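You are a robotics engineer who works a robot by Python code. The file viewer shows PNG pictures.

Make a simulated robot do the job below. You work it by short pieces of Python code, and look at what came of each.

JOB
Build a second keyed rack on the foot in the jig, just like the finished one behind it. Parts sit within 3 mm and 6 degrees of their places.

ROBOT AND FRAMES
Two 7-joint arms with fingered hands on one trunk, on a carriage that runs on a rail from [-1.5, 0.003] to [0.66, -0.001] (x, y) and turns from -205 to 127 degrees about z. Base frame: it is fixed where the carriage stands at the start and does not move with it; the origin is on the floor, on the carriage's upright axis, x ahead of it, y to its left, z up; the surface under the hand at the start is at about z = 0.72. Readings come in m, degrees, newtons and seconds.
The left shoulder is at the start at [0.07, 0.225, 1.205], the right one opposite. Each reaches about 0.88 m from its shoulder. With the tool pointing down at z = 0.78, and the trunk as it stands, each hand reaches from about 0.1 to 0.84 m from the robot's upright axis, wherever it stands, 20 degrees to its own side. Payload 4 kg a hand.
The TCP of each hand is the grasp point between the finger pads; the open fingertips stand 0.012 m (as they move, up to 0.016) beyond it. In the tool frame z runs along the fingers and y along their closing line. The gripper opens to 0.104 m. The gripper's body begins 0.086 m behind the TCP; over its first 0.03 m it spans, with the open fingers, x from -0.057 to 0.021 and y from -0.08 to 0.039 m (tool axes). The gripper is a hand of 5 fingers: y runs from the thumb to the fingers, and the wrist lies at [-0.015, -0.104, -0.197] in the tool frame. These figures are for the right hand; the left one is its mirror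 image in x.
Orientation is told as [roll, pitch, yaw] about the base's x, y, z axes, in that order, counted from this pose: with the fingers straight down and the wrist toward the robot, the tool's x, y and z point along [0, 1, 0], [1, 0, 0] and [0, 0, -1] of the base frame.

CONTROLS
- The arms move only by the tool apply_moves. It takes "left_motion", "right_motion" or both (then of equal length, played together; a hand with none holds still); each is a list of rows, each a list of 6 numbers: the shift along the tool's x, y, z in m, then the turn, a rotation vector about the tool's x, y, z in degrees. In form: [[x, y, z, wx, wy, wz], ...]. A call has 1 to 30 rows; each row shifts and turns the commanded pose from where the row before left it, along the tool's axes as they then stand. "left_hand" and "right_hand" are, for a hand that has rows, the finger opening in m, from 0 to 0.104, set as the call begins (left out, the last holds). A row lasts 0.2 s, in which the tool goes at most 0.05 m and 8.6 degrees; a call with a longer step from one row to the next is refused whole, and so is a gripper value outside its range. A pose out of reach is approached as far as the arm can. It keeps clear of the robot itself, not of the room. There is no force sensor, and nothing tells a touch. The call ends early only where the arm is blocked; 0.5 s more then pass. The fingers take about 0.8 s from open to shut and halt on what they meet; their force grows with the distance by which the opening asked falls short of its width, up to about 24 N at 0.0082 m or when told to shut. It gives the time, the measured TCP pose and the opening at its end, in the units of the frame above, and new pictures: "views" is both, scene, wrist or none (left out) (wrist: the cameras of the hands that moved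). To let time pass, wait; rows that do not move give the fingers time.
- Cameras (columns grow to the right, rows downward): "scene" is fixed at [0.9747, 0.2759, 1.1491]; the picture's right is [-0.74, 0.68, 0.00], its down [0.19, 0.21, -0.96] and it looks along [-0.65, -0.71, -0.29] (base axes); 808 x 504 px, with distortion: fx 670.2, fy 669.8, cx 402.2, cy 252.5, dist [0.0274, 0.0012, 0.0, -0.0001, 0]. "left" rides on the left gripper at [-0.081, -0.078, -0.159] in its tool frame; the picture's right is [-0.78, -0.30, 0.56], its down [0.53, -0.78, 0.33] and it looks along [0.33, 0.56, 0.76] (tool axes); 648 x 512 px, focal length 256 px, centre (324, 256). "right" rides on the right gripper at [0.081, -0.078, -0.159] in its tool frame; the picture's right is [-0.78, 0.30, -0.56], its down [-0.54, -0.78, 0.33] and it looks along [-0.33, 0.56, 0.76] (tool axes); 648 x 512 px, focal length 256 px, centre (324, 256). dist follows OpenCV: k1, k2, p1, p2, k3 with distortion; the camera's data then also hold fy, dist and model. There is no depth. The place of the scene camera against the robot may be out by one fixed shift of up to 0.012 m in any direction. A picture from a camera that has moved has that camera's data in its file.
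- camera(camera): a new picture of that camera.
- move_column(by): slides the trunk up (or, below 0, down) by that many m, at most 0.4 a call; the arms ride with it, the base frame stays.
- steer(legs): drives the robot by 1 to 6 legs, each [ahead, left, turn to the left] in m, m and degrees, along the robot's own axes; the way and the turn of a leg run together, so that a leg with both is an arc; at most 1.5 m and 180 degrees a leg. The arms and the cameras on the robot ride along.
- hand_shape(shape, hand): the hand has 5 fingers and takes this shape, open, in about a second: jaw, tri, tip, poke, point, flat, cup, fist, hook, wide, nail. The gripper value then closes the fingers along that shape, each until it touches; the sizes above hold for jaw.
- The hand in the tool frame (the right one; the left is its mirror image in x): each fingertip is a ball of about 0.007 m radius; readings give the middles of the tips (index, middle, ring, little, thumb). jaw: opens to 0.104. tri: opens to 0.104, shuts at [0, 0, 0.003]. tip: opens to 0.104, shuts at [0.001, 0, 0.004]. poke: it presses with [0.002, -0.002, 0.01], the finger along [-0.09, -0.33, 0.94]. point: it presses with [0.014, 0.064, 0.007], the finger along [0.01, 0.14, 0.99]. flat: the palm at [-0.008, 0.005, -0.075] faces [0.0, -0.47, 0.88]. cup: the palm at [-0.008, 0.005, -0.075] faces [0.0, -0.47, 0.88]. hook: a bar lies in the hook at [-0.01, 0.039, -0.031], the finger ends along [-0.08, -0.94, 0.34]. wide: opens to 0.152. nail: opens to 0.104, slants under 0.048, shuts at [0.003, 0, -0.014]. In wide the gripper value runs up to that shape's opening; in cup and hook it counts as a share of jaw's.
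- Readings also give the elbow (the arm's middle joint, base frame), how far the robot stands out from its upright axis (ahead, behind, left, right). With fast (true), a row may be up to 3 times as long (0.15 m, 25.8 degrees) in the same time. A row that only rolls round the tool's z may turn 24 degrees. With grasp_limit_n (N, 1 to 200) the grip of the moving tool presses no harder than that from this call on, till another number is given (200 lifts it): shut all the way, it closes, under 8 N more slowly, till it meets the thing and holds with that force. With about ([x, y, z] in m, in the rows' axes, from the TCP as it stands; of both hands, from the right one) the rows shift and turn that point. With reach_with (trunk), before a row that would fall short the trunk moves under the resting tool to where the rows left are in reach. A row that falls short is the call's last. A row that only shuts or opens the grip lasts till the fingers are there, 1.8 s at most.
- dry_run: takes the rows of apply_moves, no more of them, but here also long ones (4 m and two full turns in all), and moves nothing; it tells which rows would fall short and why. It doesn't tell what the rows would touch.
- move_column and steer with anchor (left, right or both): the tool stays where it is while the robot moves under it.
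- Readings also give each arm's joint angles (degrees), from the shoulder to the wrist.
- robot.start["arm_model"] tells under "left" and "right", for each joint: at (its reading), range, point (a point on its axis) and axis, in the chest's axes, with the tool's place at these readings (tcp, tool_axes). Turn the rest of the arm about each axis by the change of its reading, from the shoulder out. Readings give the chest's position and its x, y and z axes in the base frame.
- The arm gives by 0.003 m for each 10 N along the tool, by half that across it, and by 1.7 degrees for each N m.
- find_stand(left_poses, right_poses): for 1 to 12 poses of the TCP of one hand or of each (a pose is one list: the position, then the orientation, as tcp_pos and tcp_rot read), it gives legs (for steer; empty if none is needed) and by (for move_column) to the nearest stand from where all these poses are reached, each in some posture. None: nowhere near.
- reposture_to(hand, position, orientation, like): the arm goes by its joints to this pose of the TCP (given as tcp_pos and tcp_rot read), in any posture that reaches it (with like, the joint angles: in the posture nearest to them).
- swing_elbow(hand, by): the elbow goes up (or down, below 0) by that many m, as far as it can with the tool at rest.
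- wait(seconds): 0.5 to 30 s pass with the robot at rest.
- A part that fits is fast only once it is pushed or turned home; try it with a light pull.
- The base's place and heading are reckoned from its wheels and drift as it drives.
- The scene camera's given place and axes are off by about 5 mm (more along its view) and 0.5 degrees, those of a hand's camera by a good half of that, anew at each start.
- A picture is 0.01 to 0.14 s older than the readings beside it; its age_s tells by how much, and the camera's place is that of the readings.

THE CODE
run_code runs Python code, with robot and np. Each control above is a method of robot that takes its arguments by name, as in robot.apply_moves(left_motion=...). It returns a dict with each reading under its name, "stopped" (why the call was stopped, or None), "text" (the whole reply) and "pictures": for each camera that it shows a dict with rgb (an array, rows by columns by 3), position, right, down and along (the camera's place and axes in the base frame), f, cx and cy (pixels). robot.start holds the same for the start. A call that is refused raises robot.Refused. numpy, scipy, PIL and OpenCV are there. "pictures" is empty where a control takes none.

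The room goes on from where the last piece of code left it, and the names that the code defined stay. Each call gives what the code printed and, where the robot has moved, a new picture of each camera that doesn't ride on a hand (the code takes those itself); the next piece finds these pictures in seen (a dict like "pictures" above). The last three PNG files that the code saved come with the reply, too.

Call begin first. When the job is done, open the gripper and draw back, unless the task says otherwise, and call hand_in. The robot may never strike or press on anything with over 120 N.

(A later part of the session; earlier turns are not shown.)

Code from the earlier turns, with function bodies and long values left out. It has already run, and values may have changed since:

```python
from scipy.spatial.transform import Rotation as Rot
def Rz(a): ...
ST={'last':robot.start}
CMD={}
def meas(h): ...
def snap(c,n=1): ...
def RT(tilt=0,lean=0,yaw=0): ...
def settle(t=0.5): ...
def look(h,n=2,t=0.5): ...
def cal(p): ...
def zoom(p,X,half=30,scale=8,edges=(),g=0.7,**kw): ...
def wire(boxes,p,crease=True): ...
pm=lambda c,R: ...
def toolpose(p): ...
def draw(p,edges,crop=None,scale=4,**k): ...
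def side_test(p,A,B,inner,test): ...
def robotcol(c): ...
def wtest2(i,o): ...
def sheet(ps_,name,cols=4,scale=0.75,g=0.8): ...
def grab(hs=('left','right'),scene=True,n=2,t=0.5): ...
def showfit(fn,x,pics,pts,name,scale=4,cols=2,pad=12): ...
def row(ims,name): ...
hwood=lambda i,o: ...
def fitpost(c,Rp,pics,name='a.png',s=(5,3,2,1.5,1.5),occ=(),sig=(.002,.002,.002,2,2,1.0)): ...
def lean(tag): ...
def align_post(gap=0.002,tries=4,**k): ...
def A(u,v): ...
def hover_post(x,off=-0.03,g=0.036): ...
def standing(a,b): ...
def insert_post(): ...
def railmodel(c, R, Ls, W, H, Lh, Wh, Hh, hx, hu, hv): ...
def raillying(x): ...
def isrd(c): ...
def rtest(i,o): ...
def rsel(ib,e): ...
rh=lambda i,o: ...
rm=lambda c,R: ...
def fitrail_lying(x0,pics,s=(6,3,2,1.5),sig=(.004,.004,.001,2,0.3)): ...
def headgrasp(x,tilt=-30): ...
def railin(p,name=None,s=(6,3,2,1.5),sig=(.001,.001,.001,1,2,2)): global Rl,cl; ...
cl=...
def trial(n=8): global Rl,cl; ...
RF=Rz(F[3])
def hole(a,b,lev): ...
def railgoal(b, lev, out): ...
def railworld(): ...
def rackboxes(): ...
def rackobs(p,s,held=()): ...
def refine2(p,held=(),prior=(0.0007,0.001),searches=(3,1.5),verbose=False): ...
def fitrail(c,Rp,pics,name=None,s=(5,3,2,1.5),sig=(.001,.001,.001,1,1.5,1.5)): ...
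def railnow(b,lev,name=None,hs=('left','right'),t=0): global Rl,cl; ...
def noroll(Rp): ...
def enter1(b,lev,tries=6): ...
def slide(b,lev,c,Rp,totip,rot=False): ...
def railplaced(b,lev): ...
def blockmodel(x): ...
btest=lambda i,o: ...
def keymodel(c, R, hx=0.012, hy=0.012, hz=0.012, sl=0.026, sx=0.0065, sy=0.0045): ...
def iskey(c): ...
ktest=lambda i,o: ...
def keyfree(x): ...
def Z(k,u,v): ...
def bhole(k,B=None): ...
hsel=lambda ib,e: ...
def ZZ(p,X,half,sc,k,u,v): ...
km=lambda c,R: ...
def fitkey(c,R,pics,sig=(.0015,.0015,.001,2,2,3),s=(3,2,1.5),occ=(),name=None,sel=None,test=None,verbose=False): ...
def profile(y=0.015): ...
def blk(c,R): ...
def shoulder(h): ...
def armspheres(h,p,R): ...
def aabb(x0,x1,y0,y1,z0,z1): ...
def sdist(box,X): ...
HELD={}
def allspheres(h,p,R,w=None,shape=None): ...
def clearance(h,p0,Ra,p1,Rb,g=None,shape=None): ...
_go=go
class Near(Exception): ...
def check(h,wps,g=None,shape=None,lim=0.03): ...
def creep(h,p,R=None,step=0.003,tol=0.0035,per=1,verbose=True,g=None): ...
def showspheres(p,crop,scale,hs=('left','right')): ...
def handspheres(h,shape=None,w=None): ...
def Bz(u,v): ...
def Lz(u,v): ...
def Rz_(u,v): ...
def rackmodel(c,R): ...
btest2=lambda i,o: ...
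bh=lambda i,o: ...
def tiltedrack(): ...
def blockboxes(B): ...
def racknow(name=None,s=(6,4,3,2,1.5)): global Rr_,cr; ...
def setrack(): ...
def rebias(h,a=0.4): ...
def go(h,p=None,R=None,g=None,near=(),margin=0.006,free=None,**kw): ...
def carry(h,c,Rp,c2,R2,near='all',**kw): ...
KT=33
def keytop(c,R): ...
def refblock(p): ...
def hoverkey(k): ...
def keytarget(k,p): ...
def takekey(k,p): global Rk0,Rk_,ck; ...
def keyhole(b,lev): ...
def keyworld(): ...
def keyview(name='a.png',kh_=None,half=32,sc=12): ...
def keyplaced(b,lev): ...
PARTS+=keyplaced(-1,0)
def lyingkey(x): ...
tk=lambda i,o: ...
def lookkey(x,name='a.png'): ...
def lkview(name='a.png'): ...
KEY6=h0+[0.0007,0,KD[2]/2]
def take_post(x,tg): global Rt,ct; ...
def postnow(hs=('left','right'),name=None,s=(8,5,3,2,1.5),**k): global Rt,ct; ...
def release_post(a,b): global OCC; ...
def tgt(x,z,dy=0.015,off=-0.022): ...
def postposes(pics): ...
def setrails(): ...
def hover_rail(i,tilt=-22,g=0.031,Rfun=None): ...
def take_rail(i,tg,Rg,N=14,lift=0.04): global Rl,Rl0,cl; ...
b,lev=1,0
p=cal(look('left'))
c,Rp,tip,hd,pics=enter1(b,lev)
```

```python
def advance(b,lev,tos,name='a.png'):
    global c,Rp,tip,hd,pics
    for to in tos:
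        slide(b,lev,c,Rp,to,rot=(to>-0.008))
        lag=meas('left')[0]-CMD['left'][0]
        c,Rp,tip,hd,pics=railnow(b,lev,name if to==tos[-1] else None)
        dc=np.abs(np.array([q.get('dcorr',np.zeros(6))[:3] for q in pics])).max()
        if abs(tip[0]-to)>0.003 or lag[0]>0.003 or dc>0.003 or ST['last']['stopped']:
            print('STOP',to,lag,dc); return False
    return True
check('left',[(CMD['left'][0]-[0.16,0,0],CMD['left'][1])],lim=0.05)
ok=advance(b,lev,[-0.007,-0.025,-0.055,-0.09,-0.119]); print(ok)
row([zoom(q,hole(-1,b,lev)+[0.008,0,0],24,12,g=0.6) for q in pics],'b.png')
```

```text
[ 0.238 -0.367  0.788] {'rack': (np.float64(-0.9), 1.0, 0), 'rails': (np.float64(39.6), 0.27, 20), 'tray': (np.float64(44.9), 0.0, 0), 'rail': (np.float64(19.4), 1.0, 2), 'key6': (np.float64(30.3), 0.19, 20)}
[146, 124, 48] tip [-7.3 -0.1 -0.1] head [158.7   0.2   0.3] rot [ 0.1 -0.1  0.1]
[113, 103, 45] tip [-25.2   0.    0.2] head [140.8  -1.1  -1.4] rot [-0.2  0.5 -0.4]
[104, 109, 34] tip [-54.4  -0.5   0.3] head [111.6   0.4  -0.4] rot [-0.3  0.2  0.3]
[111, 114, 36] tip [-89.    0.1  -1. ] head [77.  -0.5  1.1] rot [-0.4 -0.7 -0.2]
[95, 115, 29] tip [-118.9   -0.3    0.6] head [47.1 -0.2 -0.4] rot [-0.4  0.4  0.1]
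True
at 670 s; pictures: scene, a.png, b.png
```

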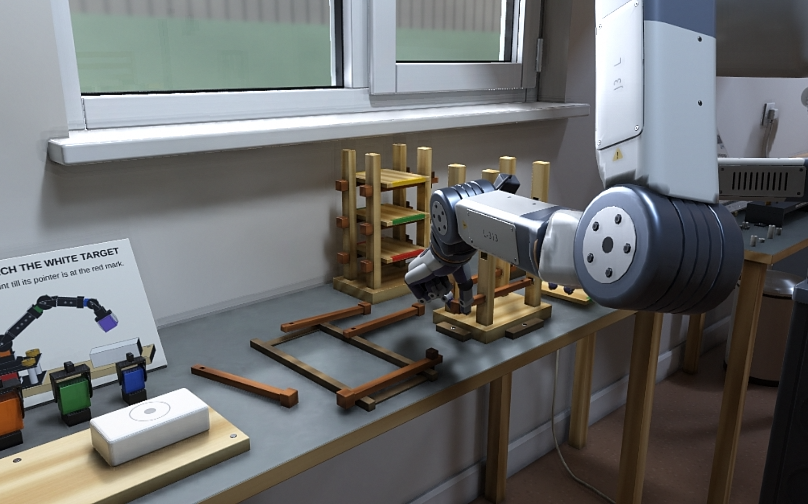

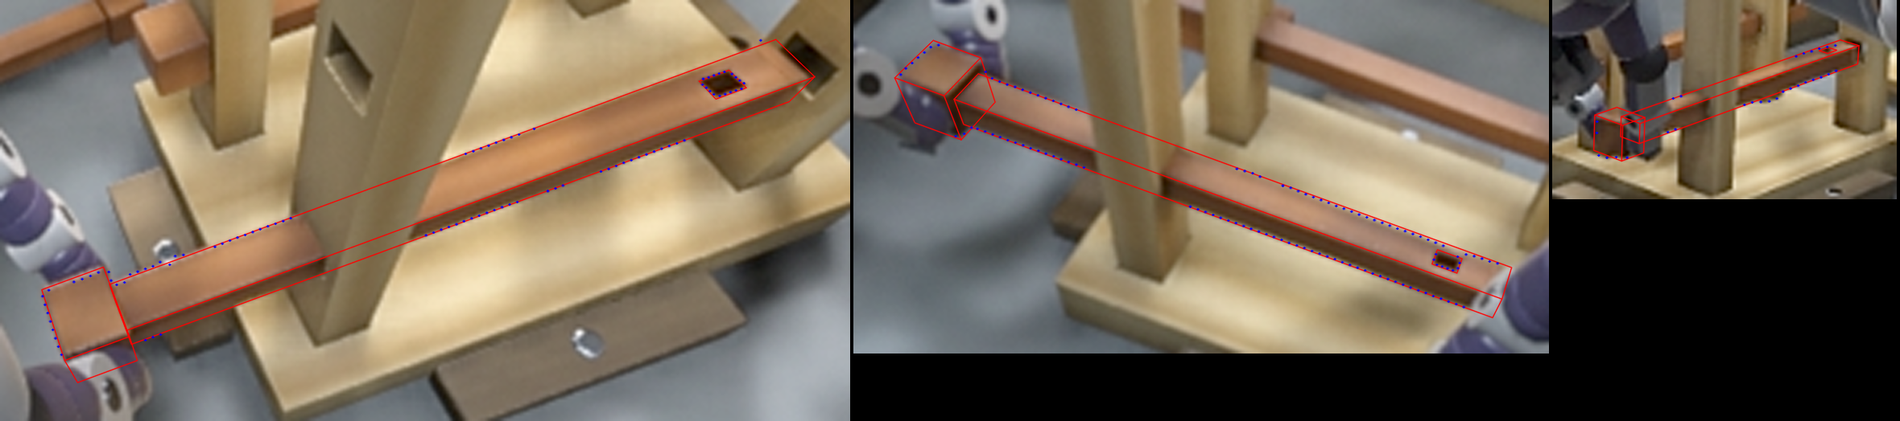

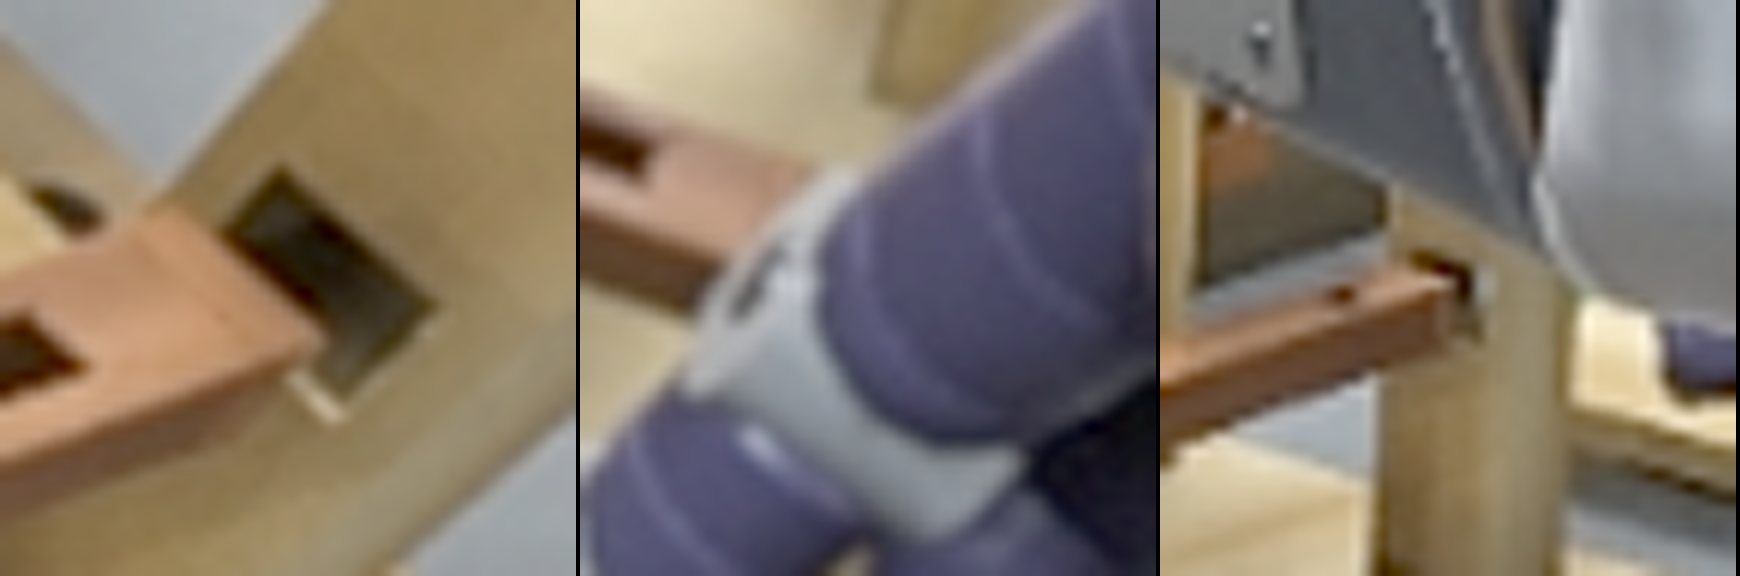

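```python
def second(b,lev):
    global c,Rp,tip,hd,pics
    for i in range(4):
        if np.abs(tip[1:]).max()<0.0011: break
        # the first post is the pivot: move the head the other way
        k=(hd[0]+0.008)/(-tip[0]-0.008)
        _go('left',CMD['left'][0]+RF@np.array([0,tip[1],tip[2]])*k*0.9,quiet=True); c,Rp,tip,hd,pics=railnow(b,lev)
    if np.abs(tip[1:]).max()>0.0015: print('tip off'); return False
    _go('left',CMD['left'][0]-RF[:,0]*(tip[0]+0.130),step=0.004,quiet=True); lag=meas('left')[0]-CMD['left'][0]
    c,Rp,tip,hd,pics=railnow(b,lev,'a.png'); dc=np.abs(np.array([q.get('dcorr',np.zeros(6))[:3] for q in pics])).max()
    if abs(tip[0]+0.130)>0.002 or lag[0]>0.003 or dc>0.003: print('STOP',lag,dc); return False
    return True
ok=second(b,lev) and advance(b,lev,[-0.145,-0.162]); print(ok)
print(ST['last']['left_fingertips'],cl)
row([zoom(pics[0],railgoal(b,lev,0),30,10,g=0.6),zoom(pics[1],railgoal(b,lev,0),30,10,g=0.6),zoom(pics[2],railgoal(b,lev,0),30,10,g=0.6)],'b.png')
```

```text
[83, 114, 23] tip [-124.3   -1.7    2.1] head [41.7  0.5 -0.8] rot [-0.4  1.   0.8]
STOP [ 0.005   0.     -0.0009] 0.0010744704058320406
False
[[0.0005, 0.0096, 0.0055], [0.0072, -0.0032, -0.058], [0.0254, -0.0038, -0.0643], [0.0379, -0.0042, -0.07], [0.0002, -0.0155, 0.0028]] [-0.0063 -0.0026  0.0039]
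at 671 s; pictures: scene, a.png, b.png
```

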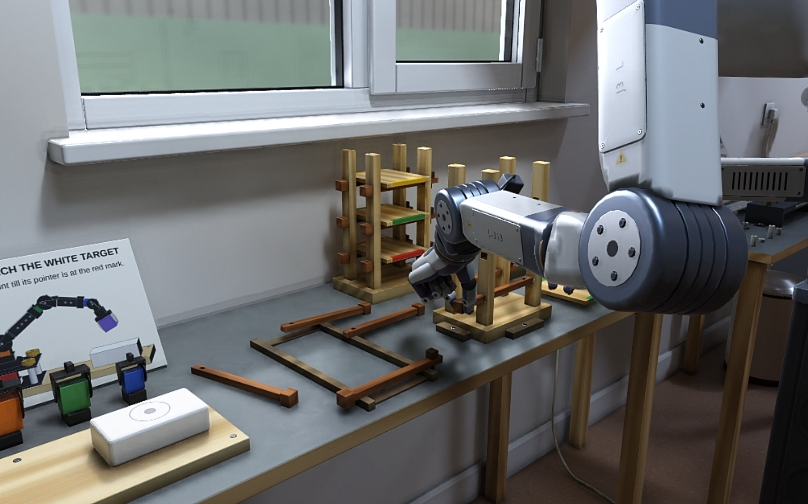

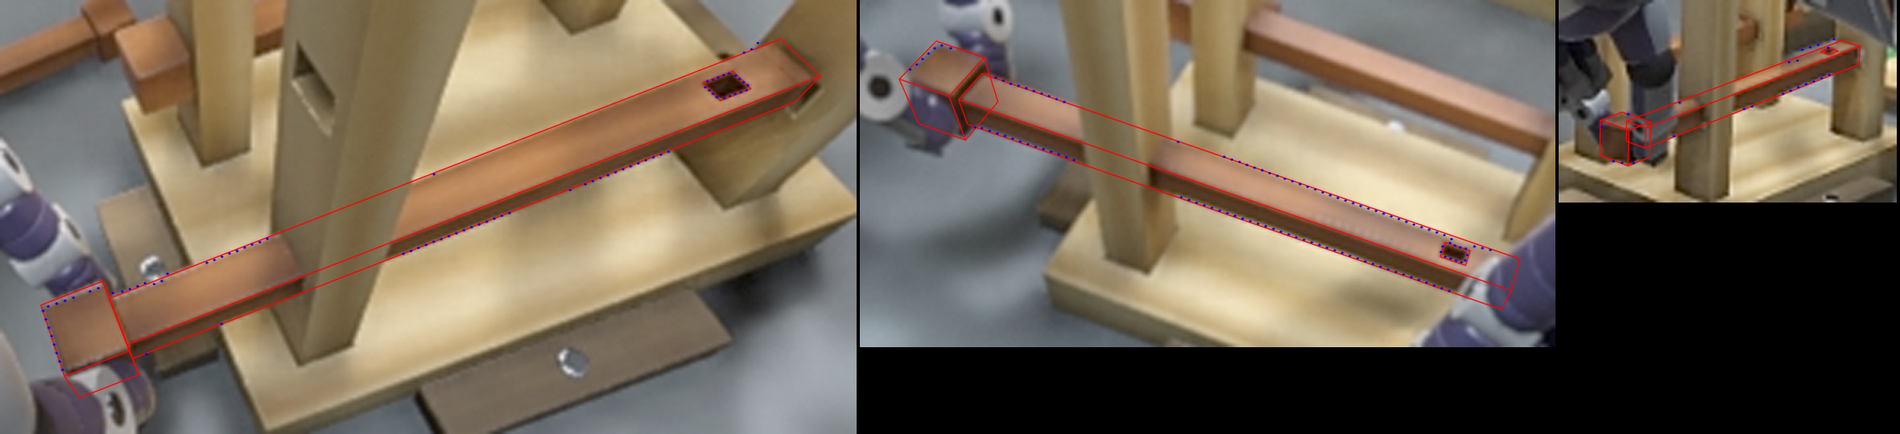

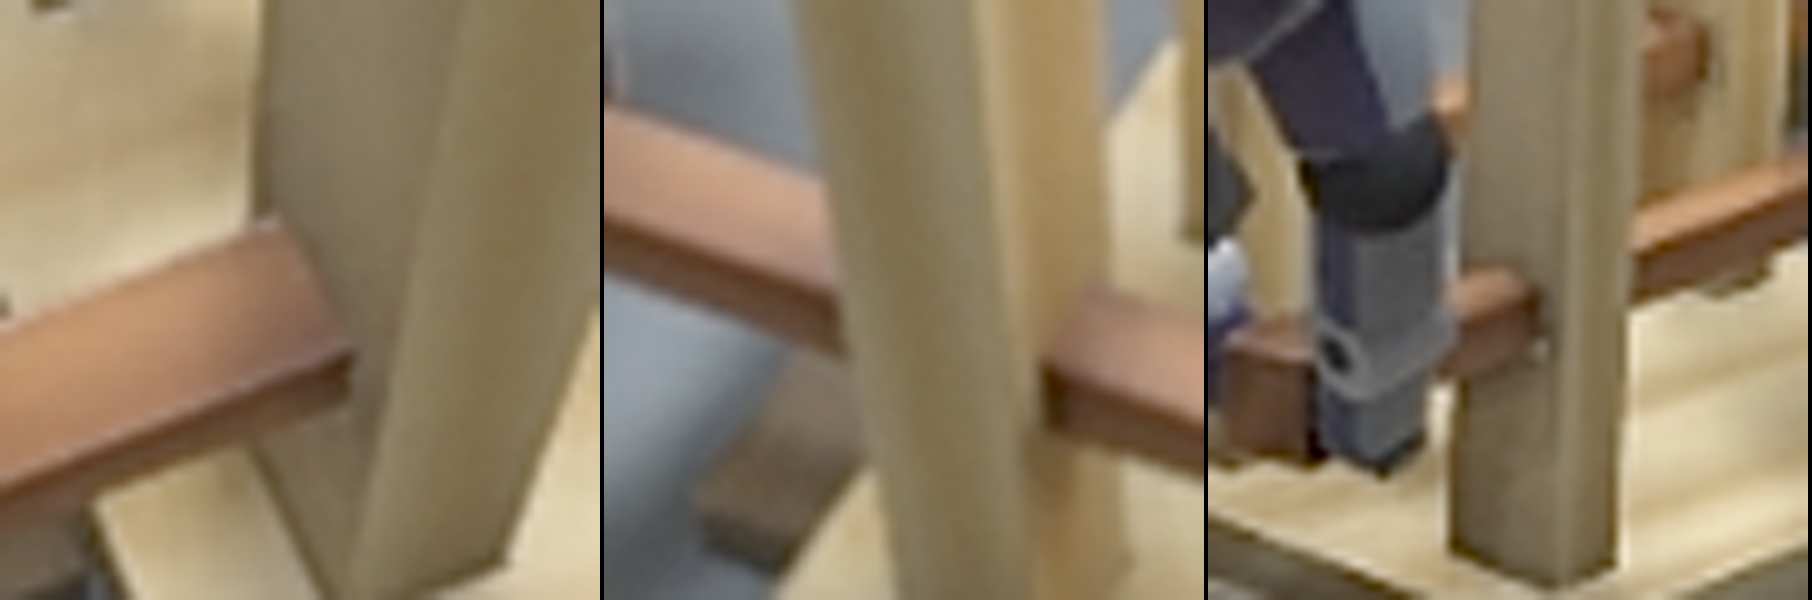

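```python
_go('left',CMD['left'][0]+RF[:,0]*0.0075,step=0.004,quiet=True)
c,Rp,tip,hd,pics=railnow(b,lev,'a.png',t=0.5); print([np.round(q.get('dcorr',np.zeros(6))*1000,1) for q in pics], meas('left')[0]-CMD['left'][0])
row([zoom(q,hole(-1,b,lev)+[0.008,0,0],24,12,g=0.6) for q in pics],'b.png')
```

```text
[88, 114, 29] tip [-123.5   -1.4   -0.1] head [42.5  0.7  0.3] rot [-0.2 -0.1  0.7]
[array([-0.8, -0.1, -0. , -1.3, -0.8,  1. ]), array([ 0.1,  0.7, -0.2,  0.3,  0.4,  0.4]), array([-0.1, -0. , -0. ,  0. , -0.1,  0. ])] [-0.0006 -0.0026  0.0016]
at 672 s; pictures: scene, a.png, b.png
```

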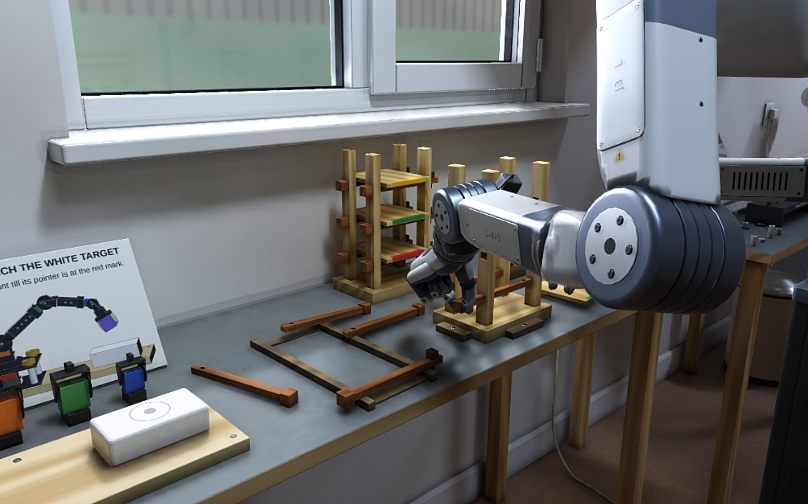

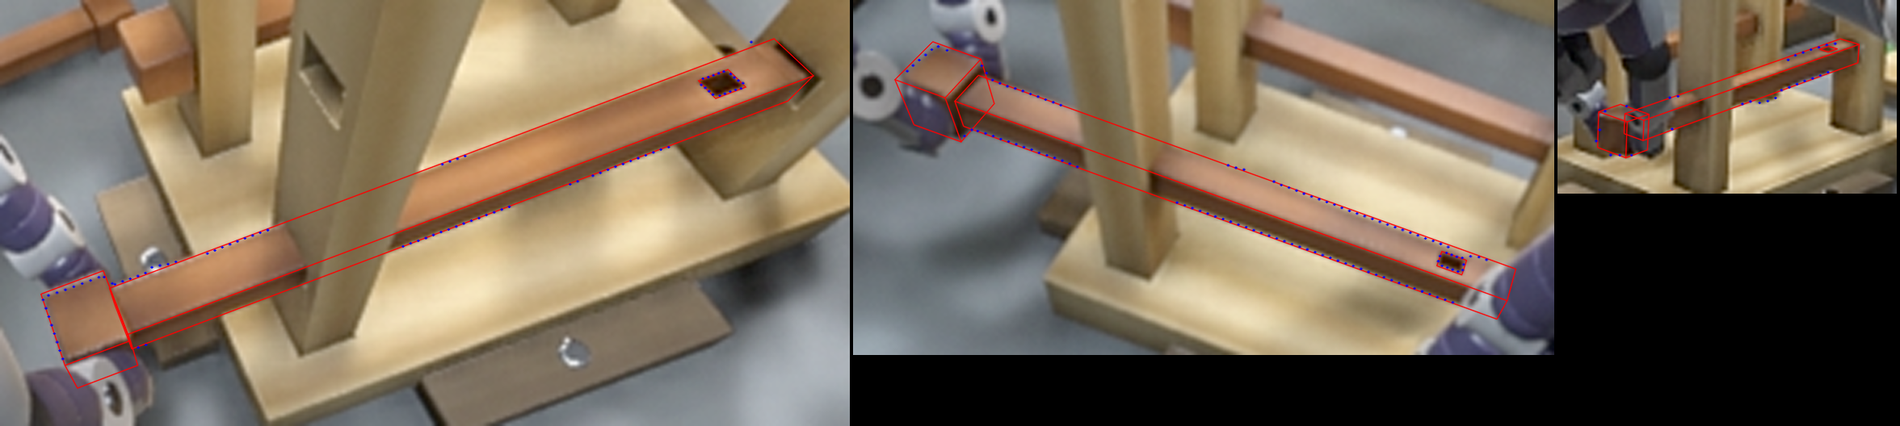

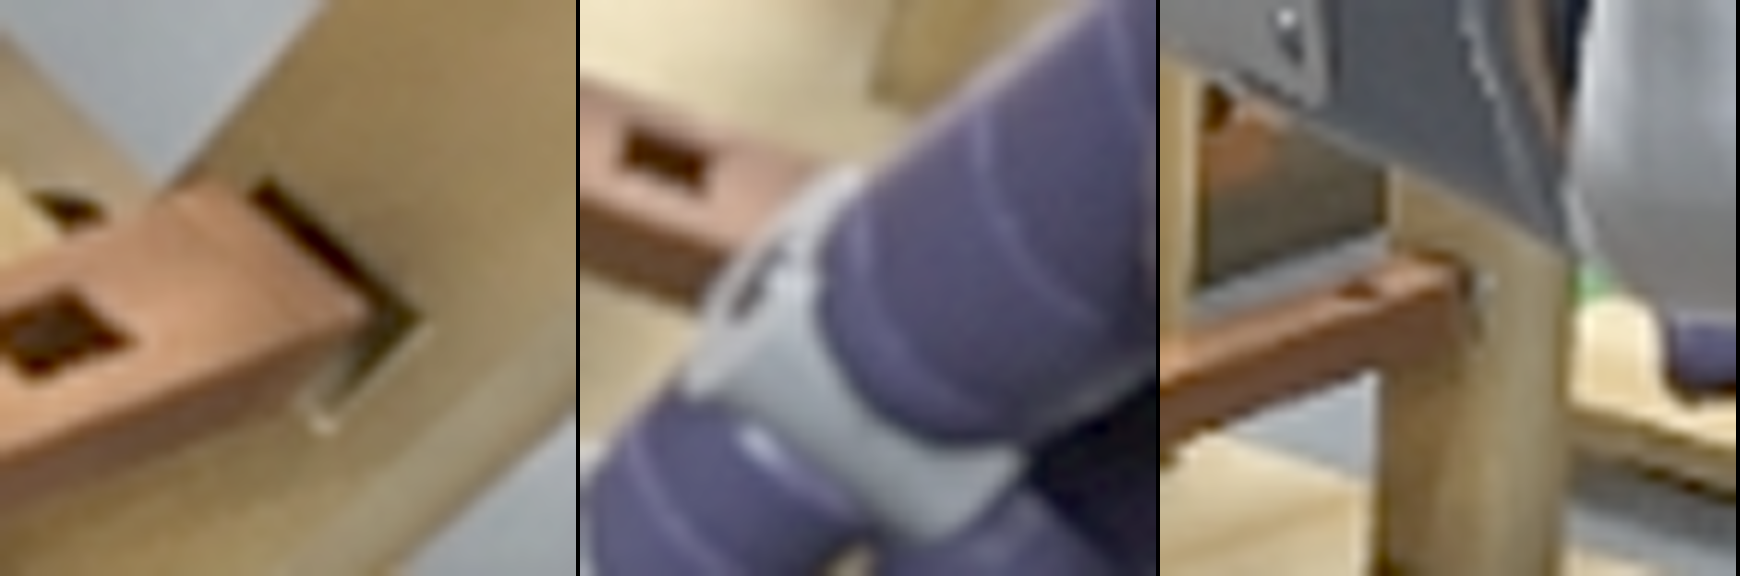

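```python
def second(b,lev,n=10):
    global c,Rp,tip,hd,pics
    for i in range(n):
        if tip[0]<-0.1285: return True
        k=(hd[0]+0.008)/(-tip[0]-0.008); lat=np.array([0,tip[1],tip[2]])*k*0.9; err=np.abs(tip[1:]).max(); pushed=0
        if tip[0]<-0.1262: dx=-0.003; lat*=0.5
        elif tip[0]>-0.1215: dx=-0.1228-tip[0]
        elif err<0.0009: dx=-0.0028
        else: dx=0
        x0=tip[0]
        _go('left',CMD['left'][0]+RF@(lat+[dx,0,0]),quiet=True)
        c,Rp,tip,hd,pics=railnow(b,lev); dc=np.abs(np.array([q.get('dcorr',np.zeros(6))[:3] for q in pics])).max()
        short=tip[0]-(x0+dx)
        if dc>0.003: print('rack moved?',dc); _go('left',CMD['left'][0]+RF[:,0]*0.003,quiet=True); return False
        if dx<-0.002 and short>0.0014 and tip[0]<-0.123:
            print('blocked, back',round(short*1000,1)); _go('left',CMD['left'][0]+RF[:,0]*(short+0.0005),quiet=True); c,Rp,tip,hd,pics=railnow(b,lev)
    return tip[0]<-0.1285
ok=second(b,lev); print(ok)
row([zoom(q,hole(-1,b,lev)+[0.008,0,0],24,12,g=0.6) for q in pics],'b.png')
```

```text
[90, 115, 26] tip [-123.4   -1.     0.4] head [42.6  0.2 -0.1] rot [-0.2  0.2  0.4]
[89, 114, 27] tip [-123.5   -0.1    0.4] head [42.5 -0.5 -0.4] rot [-0.2  0.3 -0.1]
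[87, 112, 25] tip [-124.1   -0.3    2. ] head [41.8 -0.2 -0.9] rot [-0.2  1.   0.1]
blocked, back 2.2
[92, 112, 27] tip [-124.    -0.6    0.3] head [42.  -0.1  0.1] rot [-0.   0.1  0.2]
[89, 107, 27] tip [-125.3   -1.     0.3] head [40.7  0.  -0. ] rot [-0.   0.1  0.3]
blocked, back 1.5
[82, 110, 29] tip [-125.2   -0.9   -0.2] head [40.8  0.   0.1] rot [ 0.  -0.1  0.3]
[89, 110, 28] tip [-125.    -1.1   -0.2] head [41.   0.2  0. ] rot [ 0.1 -0.1  0.4]
[83, 111, 28] tip [-125.1   -0.7   -0.3] head [40.9 -0.3 -0.1] rot [ 0.2 -0.1  0.1]
[86, 111, 26] tip [-125.5    0.5   -0. ] head [40.5 -0.8 -0.1] rot [ 0.2  0.  -0.4]
blocked, back 2.4
[81, 109, 27] tip [-125.4   -0.9   -0.5] head [40.6 -0.4 -0.1] rot [ 0.3 -0.1  0.2]
[85, 111, 27] tip [-125.4   -0.9   -0.2] head [40.6 -0.1  0.2] rot [ 0.3 -0.1  0.3]
blocked, back 2.9
[83, 113, 28] tip [-125.1   -0.7   -0.5] head [40.9 -0.4  0. ] rot [ 0.4 -0.2  0.1]
[84, 110, 26] tip [-125.3    0.3    0.3] head [40.7 -0.7 -0.3] rot [ 0.4  0.2 -0.4]
blocked, back 2.6
[87, 111, 28] tip [-125.    -0.2   -0.1] head [41.  -0.7 -0. ] rot [ 0.4 -0.  -0.2]
[88, 104, 20] tip [-128.8    0.3   -1.3] head [37.2 -0.9  0.8] rot [ 0.2 -0.7 -0.4]
True
at 681 s; pictures: scene, b.png
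```

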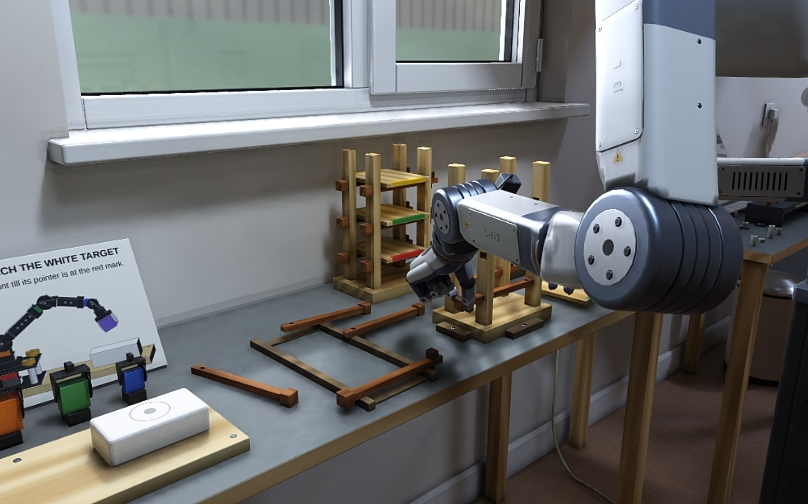

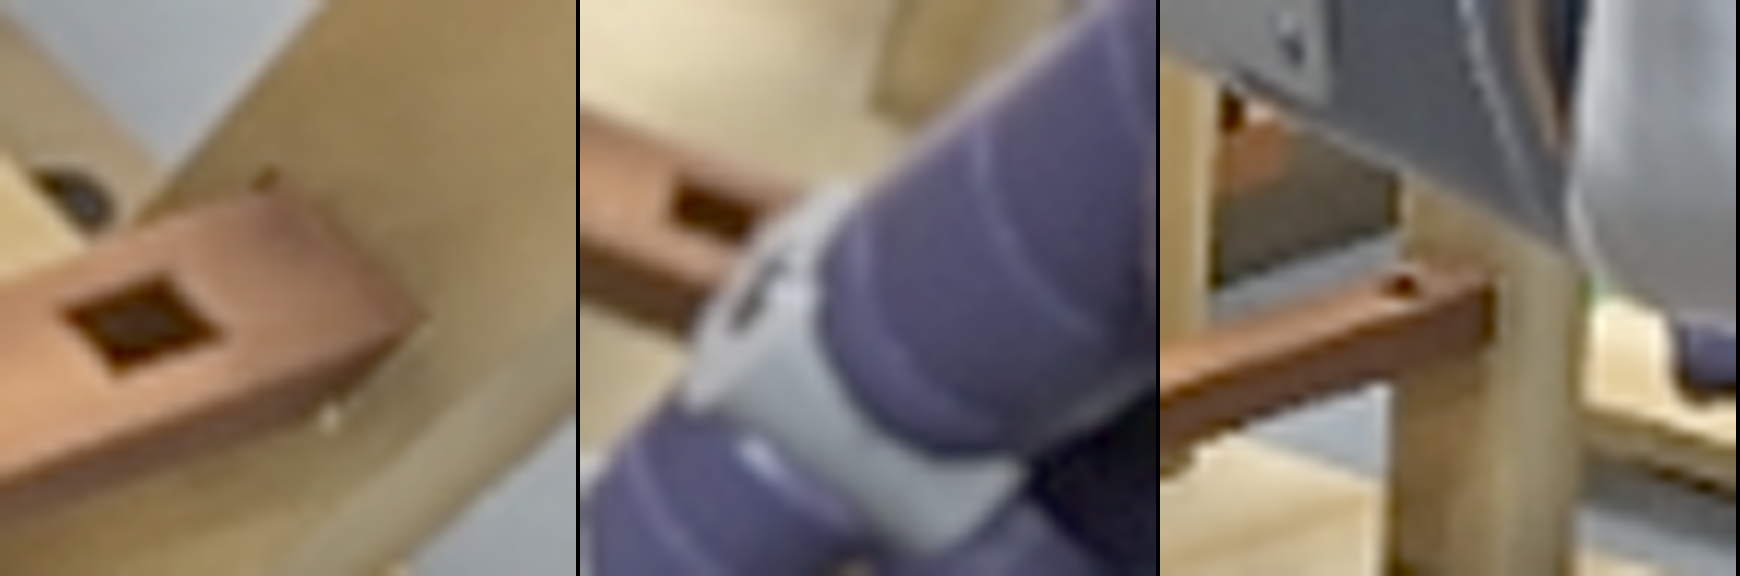

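```python
def straight(b,lev,tos,name='a.png'):
    global c,Rp,tip,hd,pics
    for to in tos:
        _go('left',CMD['left'][0]+RF@np.array([to-tip[0],-0.6*hd[1],-0.6*hd[2]]),step=0.005,quiet=True)
        lag=meas('left')[0]-CMD['left'][0]
        c,Rp,tip,hd,pics=railnow(b,lev,name if to==tos[-1] else None)
        dc=np.abs(np.array([q.get('dcorr',np.zeros(6))[:3] for q in pics])).max()
        if abs(tip[0]-to)>0.0025 or dc>0.003 or ST['last']['stopped']:
            print('STOP',to,lag,dc); return False
    return True
ok=straight(b,lev,[-0.134,-0.146,-0.162]); print(ok)
row([zoom(q,railgoal(b,lev,0),30,10,g=0.6) for q in pics],'b.png')
```

```text
[95, 91, 23] tip [-134.1   -0.2   -1.1] head [31.9 -1.   0.3] rot [-0.  -0.5 -0.3]
[71, 84, 25] tip [-145.8   -1.5   -2.7] head [20.2 -0.3  0. ] rot [-0.1 -0.9  0.4]
[63, 70, 26] tip [-159.2   -1.    -0.7] head [6.8 0.3 0.1] rot [-0.2 -0.3  0.4]
STOP -0.162 [ 0.0001 -0.0008  0.0011] 0.0014393927803730065
False
at 685 s; pictures: scene, a.png, b.png
```

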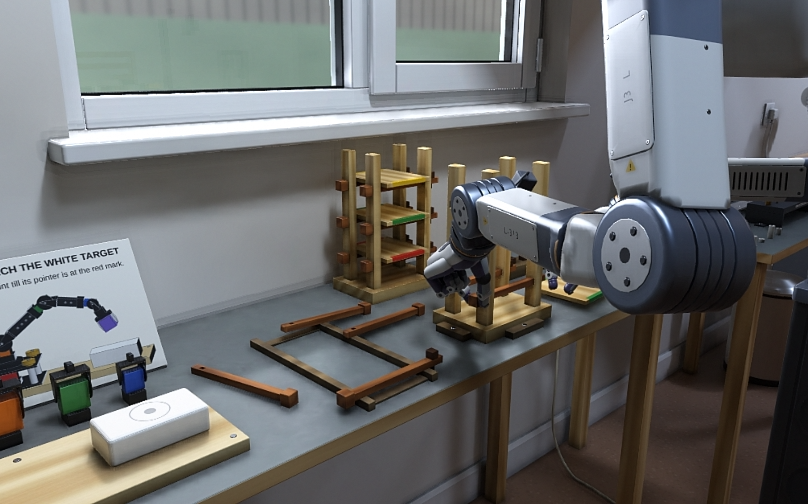

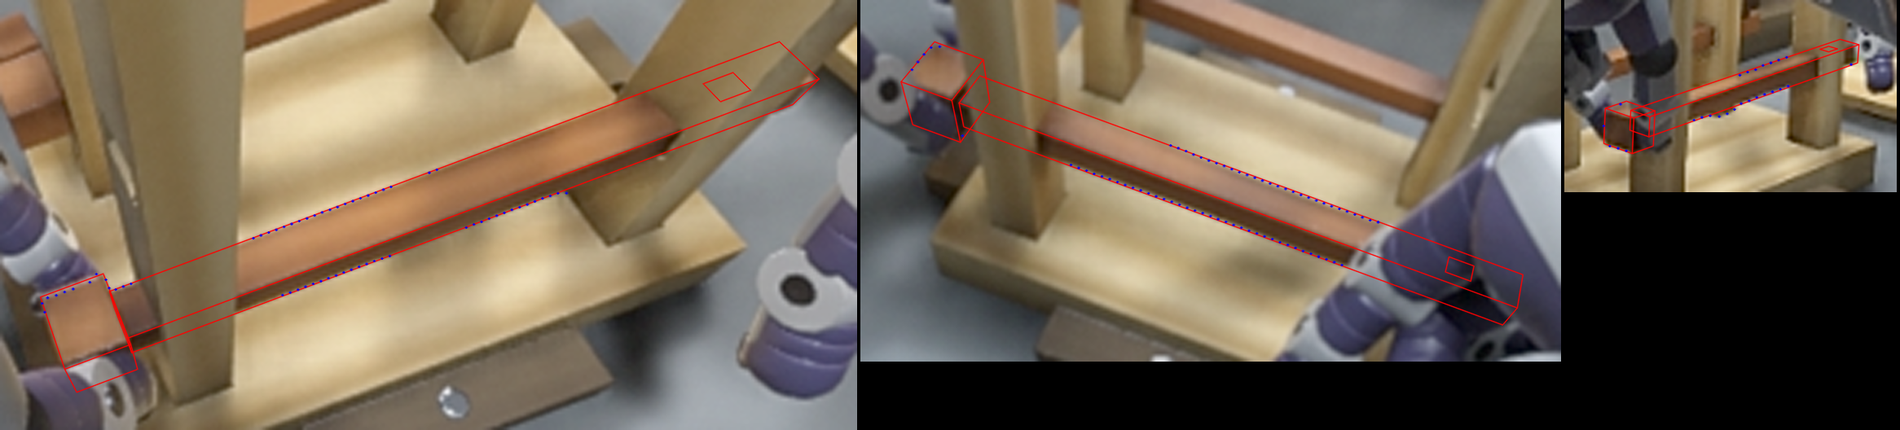

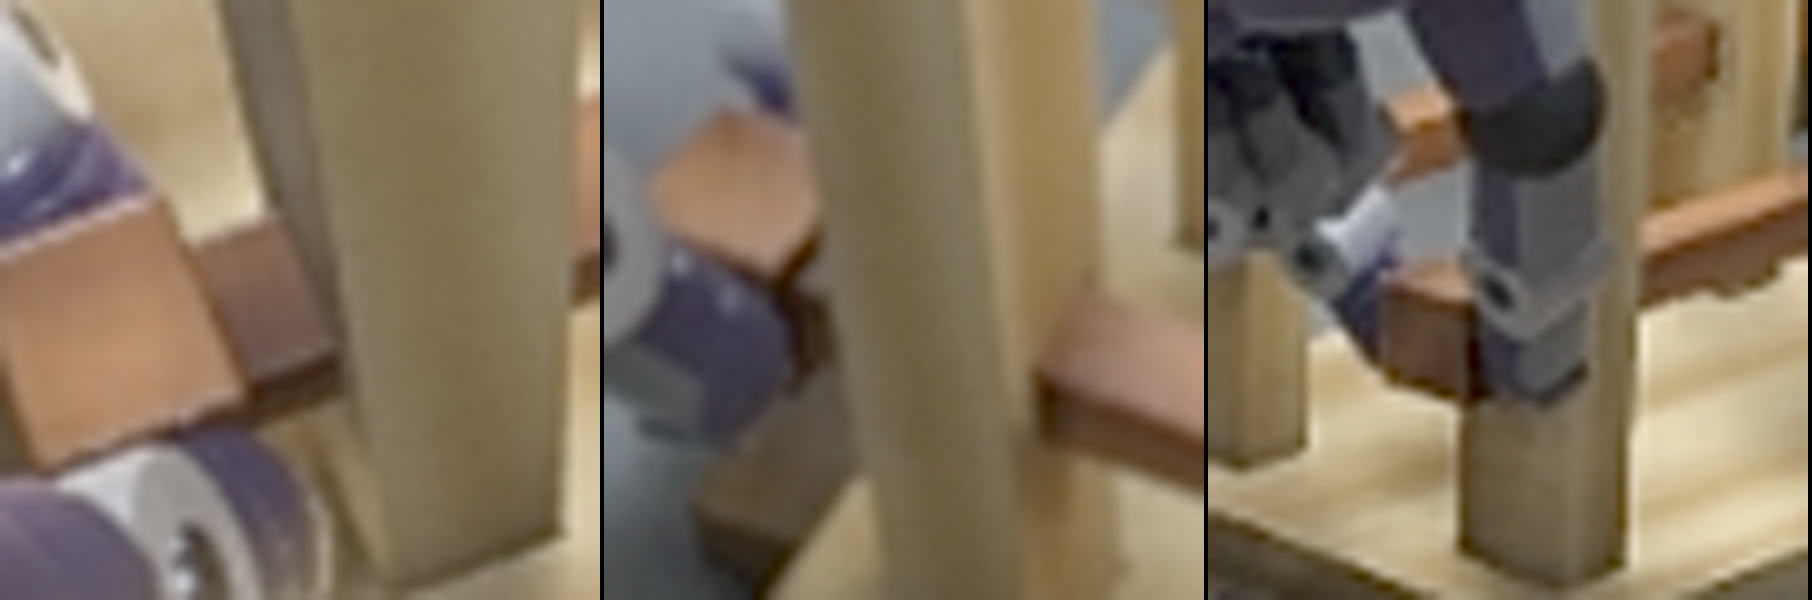

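```python
print(ST['last']['left_fingertips'],cl)
creep('left',CMD['left'][0]-RF[:,0]*(hd[0]+0.0015),step=0.002,tol=0.0028)
c,Rp,tip,hd,pics=railnow(b,lev,'a.png'); print(ST['last']['left_fingertips'],cl)
row([zoom(q,railgoal(b,lev,0),30,10,g=0.6) for q in pics],'b.png')
```

```text
[[-0.0006, 0.0107, 0.0048], [0.0072, -0.0032, -0.058], [0.0254, -0.0038, -0.0643], [0.0379, -0.0042, -0.07], [-0.0035, -0.0157, 0.0029]] [-0.0085 -0.0031  0.0052]
creep ok cmd [ 0.236  -0.3681  0.7865] meas [ 0.238  -0.3692  0.7882] [-25.2, 1.7, -90.2] lag mm [0.1 1.  0.4 0.8 2. ]
[63, 67, 26] tip [-165.8   -0.5   -0.6] head [ 0.2  0.  -0.1] rot [-0.4 -0.2  0.2]
[[-0.0006, 0.0107, 0.0048], [0.0072, -0.0032, -0.058], [0.0254, -0.0038, -0.0643], [0.0379, -0.0042, -0.07], [-0.0013, -0.0168, 0.0029]] [-0.0078 -0.0034  0.0044]
at 688 s; pictures: scene, a.png, b.png
```

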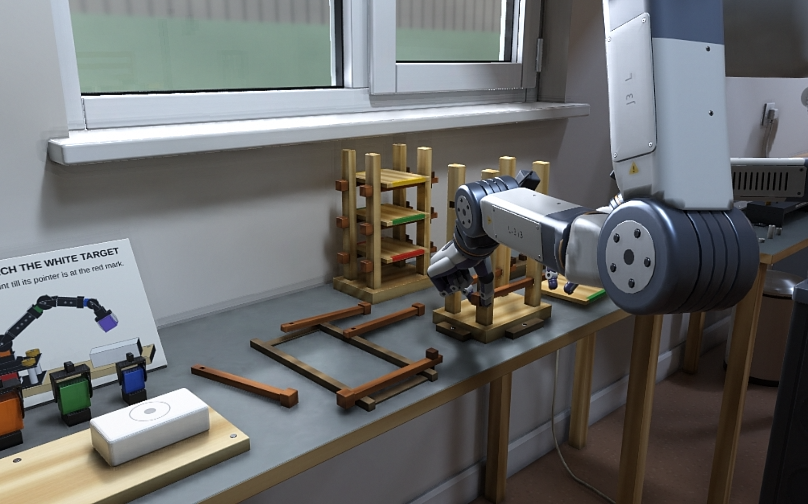

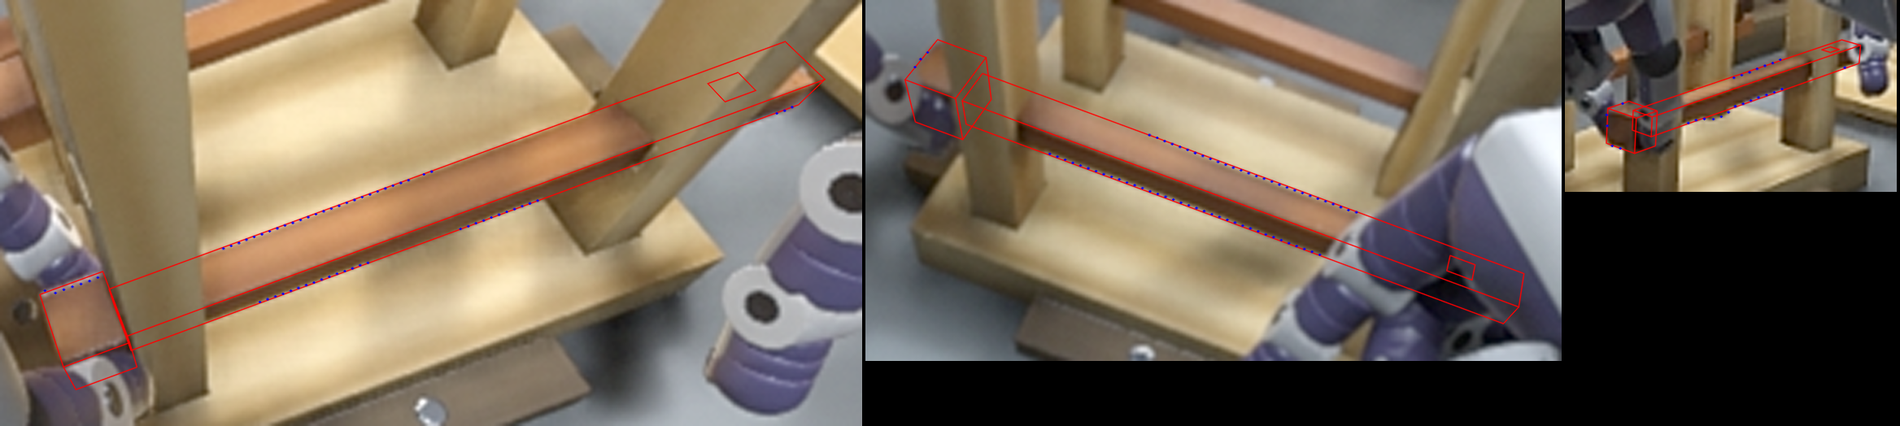

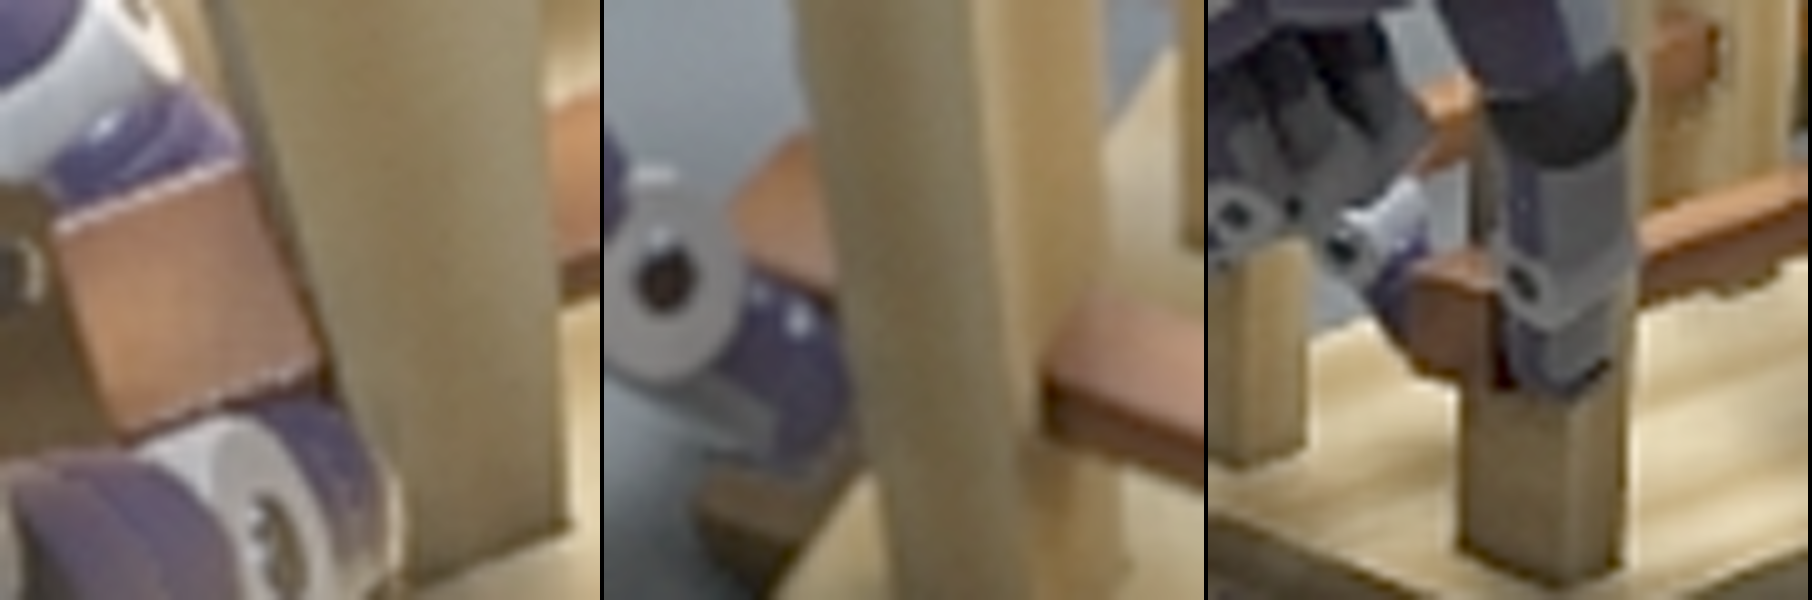

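```python
def release_rail(b,lev):
    global PARTS
    _go('left',CMD['left'][0]+RF[:,0]*0.0015,quiet=True); _go('left',g=0.031,hold=4,quiet=True); HELD['left']=None
    go('left',CMD['left'][0]+RF[:,0]*0.035,step=0.01,near=('rack',),quiet=True)
    PARTS+=railplaced(b,lev); setrack()
    go('left',CMD['left'][0]+RF[:,0]*0.04+[0,0,0.01],quiet=True)
release_rail(1,0)
go('left',(0.53,-0.36,0.82),RT(-25),quiet=True)
Rg=RT(KT,0,1.6)
go('right',(0.13,-0.27,0.83),RT(33),g=0.026,quiet=True); go('right',(0.33,-0.27,0.82),quiet=True); go('right',KEY6+[-0.016,0,0.036],Rg,quiet=True)
go('right',KEY6+[-0.008,0,0.019],Rg,step=0.01,quiet=True,margin=0.004)
settle(); pics=[cal(snap(h,3)) for h in ('right','left','scene')]
tkk=lambda i,o: i.sum()<o.sum()-15
c,R,n=fitkey(KEY6,Rz(1.6),pics,sig=(.002,.002,.0004,.5,.5,2),s=(4,3,2,1.5),sel=hsel,name='a.png',test=tkk); print(c,n,Rot.from_matrix(R).as_rotvec(degrees=True))
c1,R1,n=fitkey(KEY6,Rz(1.6),pics[:1],sig=(.002,.002,.0002,.5,.5,2),s=(4,3,2,1.5),sel=hsel,test=tkk); print(c1,n)
print(ST['last']['right_fingertips'],toolpose(pics[0])[0],CMD['right'][0])
```

```text
[ 0.3726 -0.3305  0.7482] [15, 18, 9] [0.0091 0.0309 0.2327]
[ 0.3729 -0.3297  0.7475] [15]
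[[-0.0003, 0.0198, 0.0027], [-0.0094, -0.0049, -0.0471], [-0.0251, -0.0068, -0.0553], [-0.0356, -0.0083, -0.0622], [-0.0001, -0.0216, 0.0032]] [ 0.3648 -0.3292  0.7666] [ 0.3651 -0.3304  0.7663]
at 699 s; pictures: scene, a.png
```

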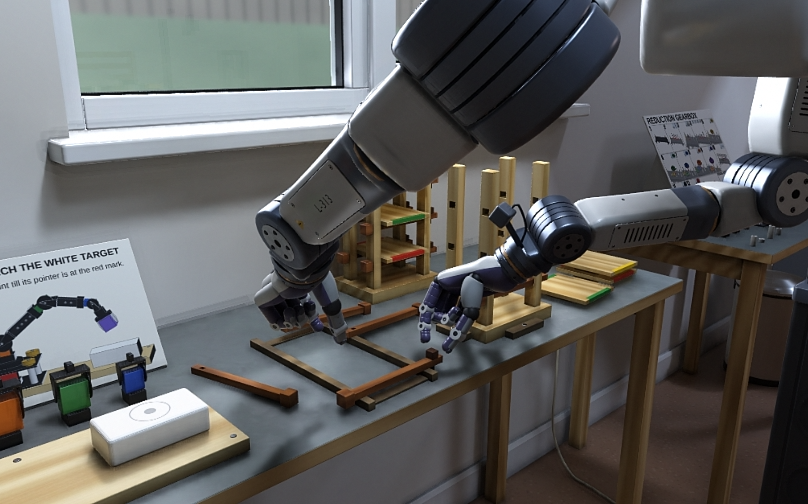

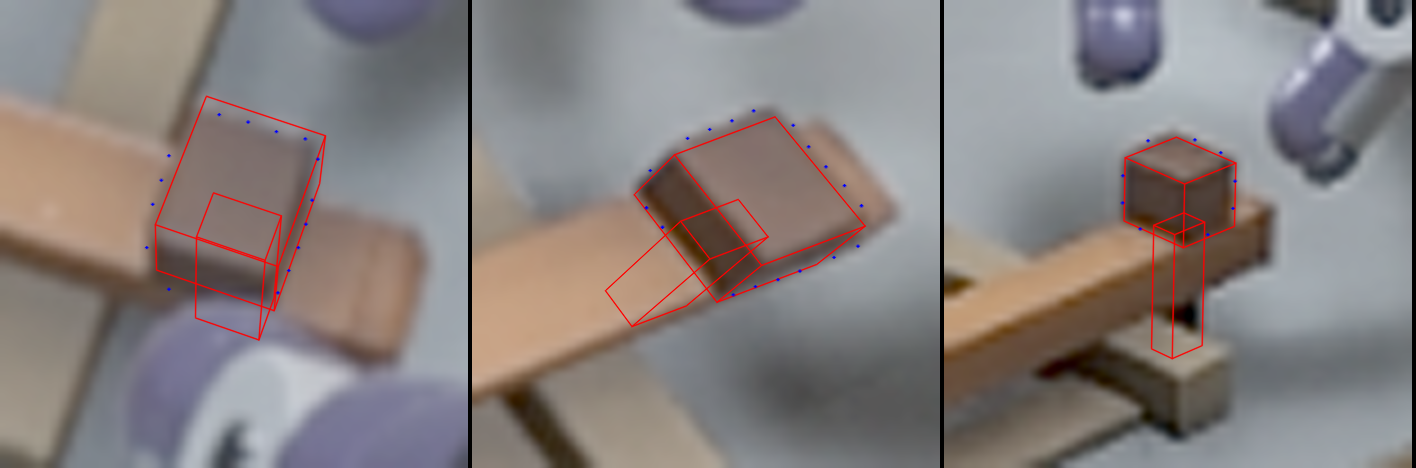

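```python
PC=np.array([0.0008,0,0.0037]); KOFF=np.array([-0.0015,-0.0008,0.0012])
def keygo(kc,yaw,name='a.png',hs=('right',)):
    settle(); pics=[cal(snap(h,3)) for h in hs]
    c,R,n=fitkey(kc,Rz(yaw),pics[:1],sig=(.0015,.0015,.0001,.3,.3,2),s=(4,3,2,1.5),sel=hsel,test=tkk)
    t,Rt_=toolpose(pics[0]); d=c+KOFF-(t+Rt_@PC); d[2]=0.5*d[2]+0.5*(kc[2]+KOFF[2]-(CMD['right'][0]+CMD['right'][1]@PC)[2])
    row([zoom(p,c,30,9,wire(km(c,R)[0],p),g=0.5) for p in pics],name)
    print(n,'key',np.round((c-kc)*1000,1),'to go',np.round(d*1000,1)); return c,d,pics
kc=np.array([0.3728,-0.3305,0.7478]); c,d,pics=keygo(kc,1.6)
_go('right',CMD['right'][0]+d+[0,0,0.01],step=0.006,quiet=True)
creep('right',CMD['right'][0]-[0,0,0.01],step=0.004,tol=0.003)
c,d,pics=keygo(kc,1.6,hs=('right','left','scene'))
```

```text
[15] key [0.1 1.  0. ] to go [  3.9  -1.3 -14.8]
creep ok cmd [ 0.369  -0.3317  0.7515] meas [ 0.3694 -0.333   0.7528] [32.9, 0.0, -88.3] lag mm [0.8 1.8 1.3]
[17] key [ 0.  -0.3  0. ] to go [-0.9  0.9 -0.2]
at 702 s; pictures: scene, a.png
```

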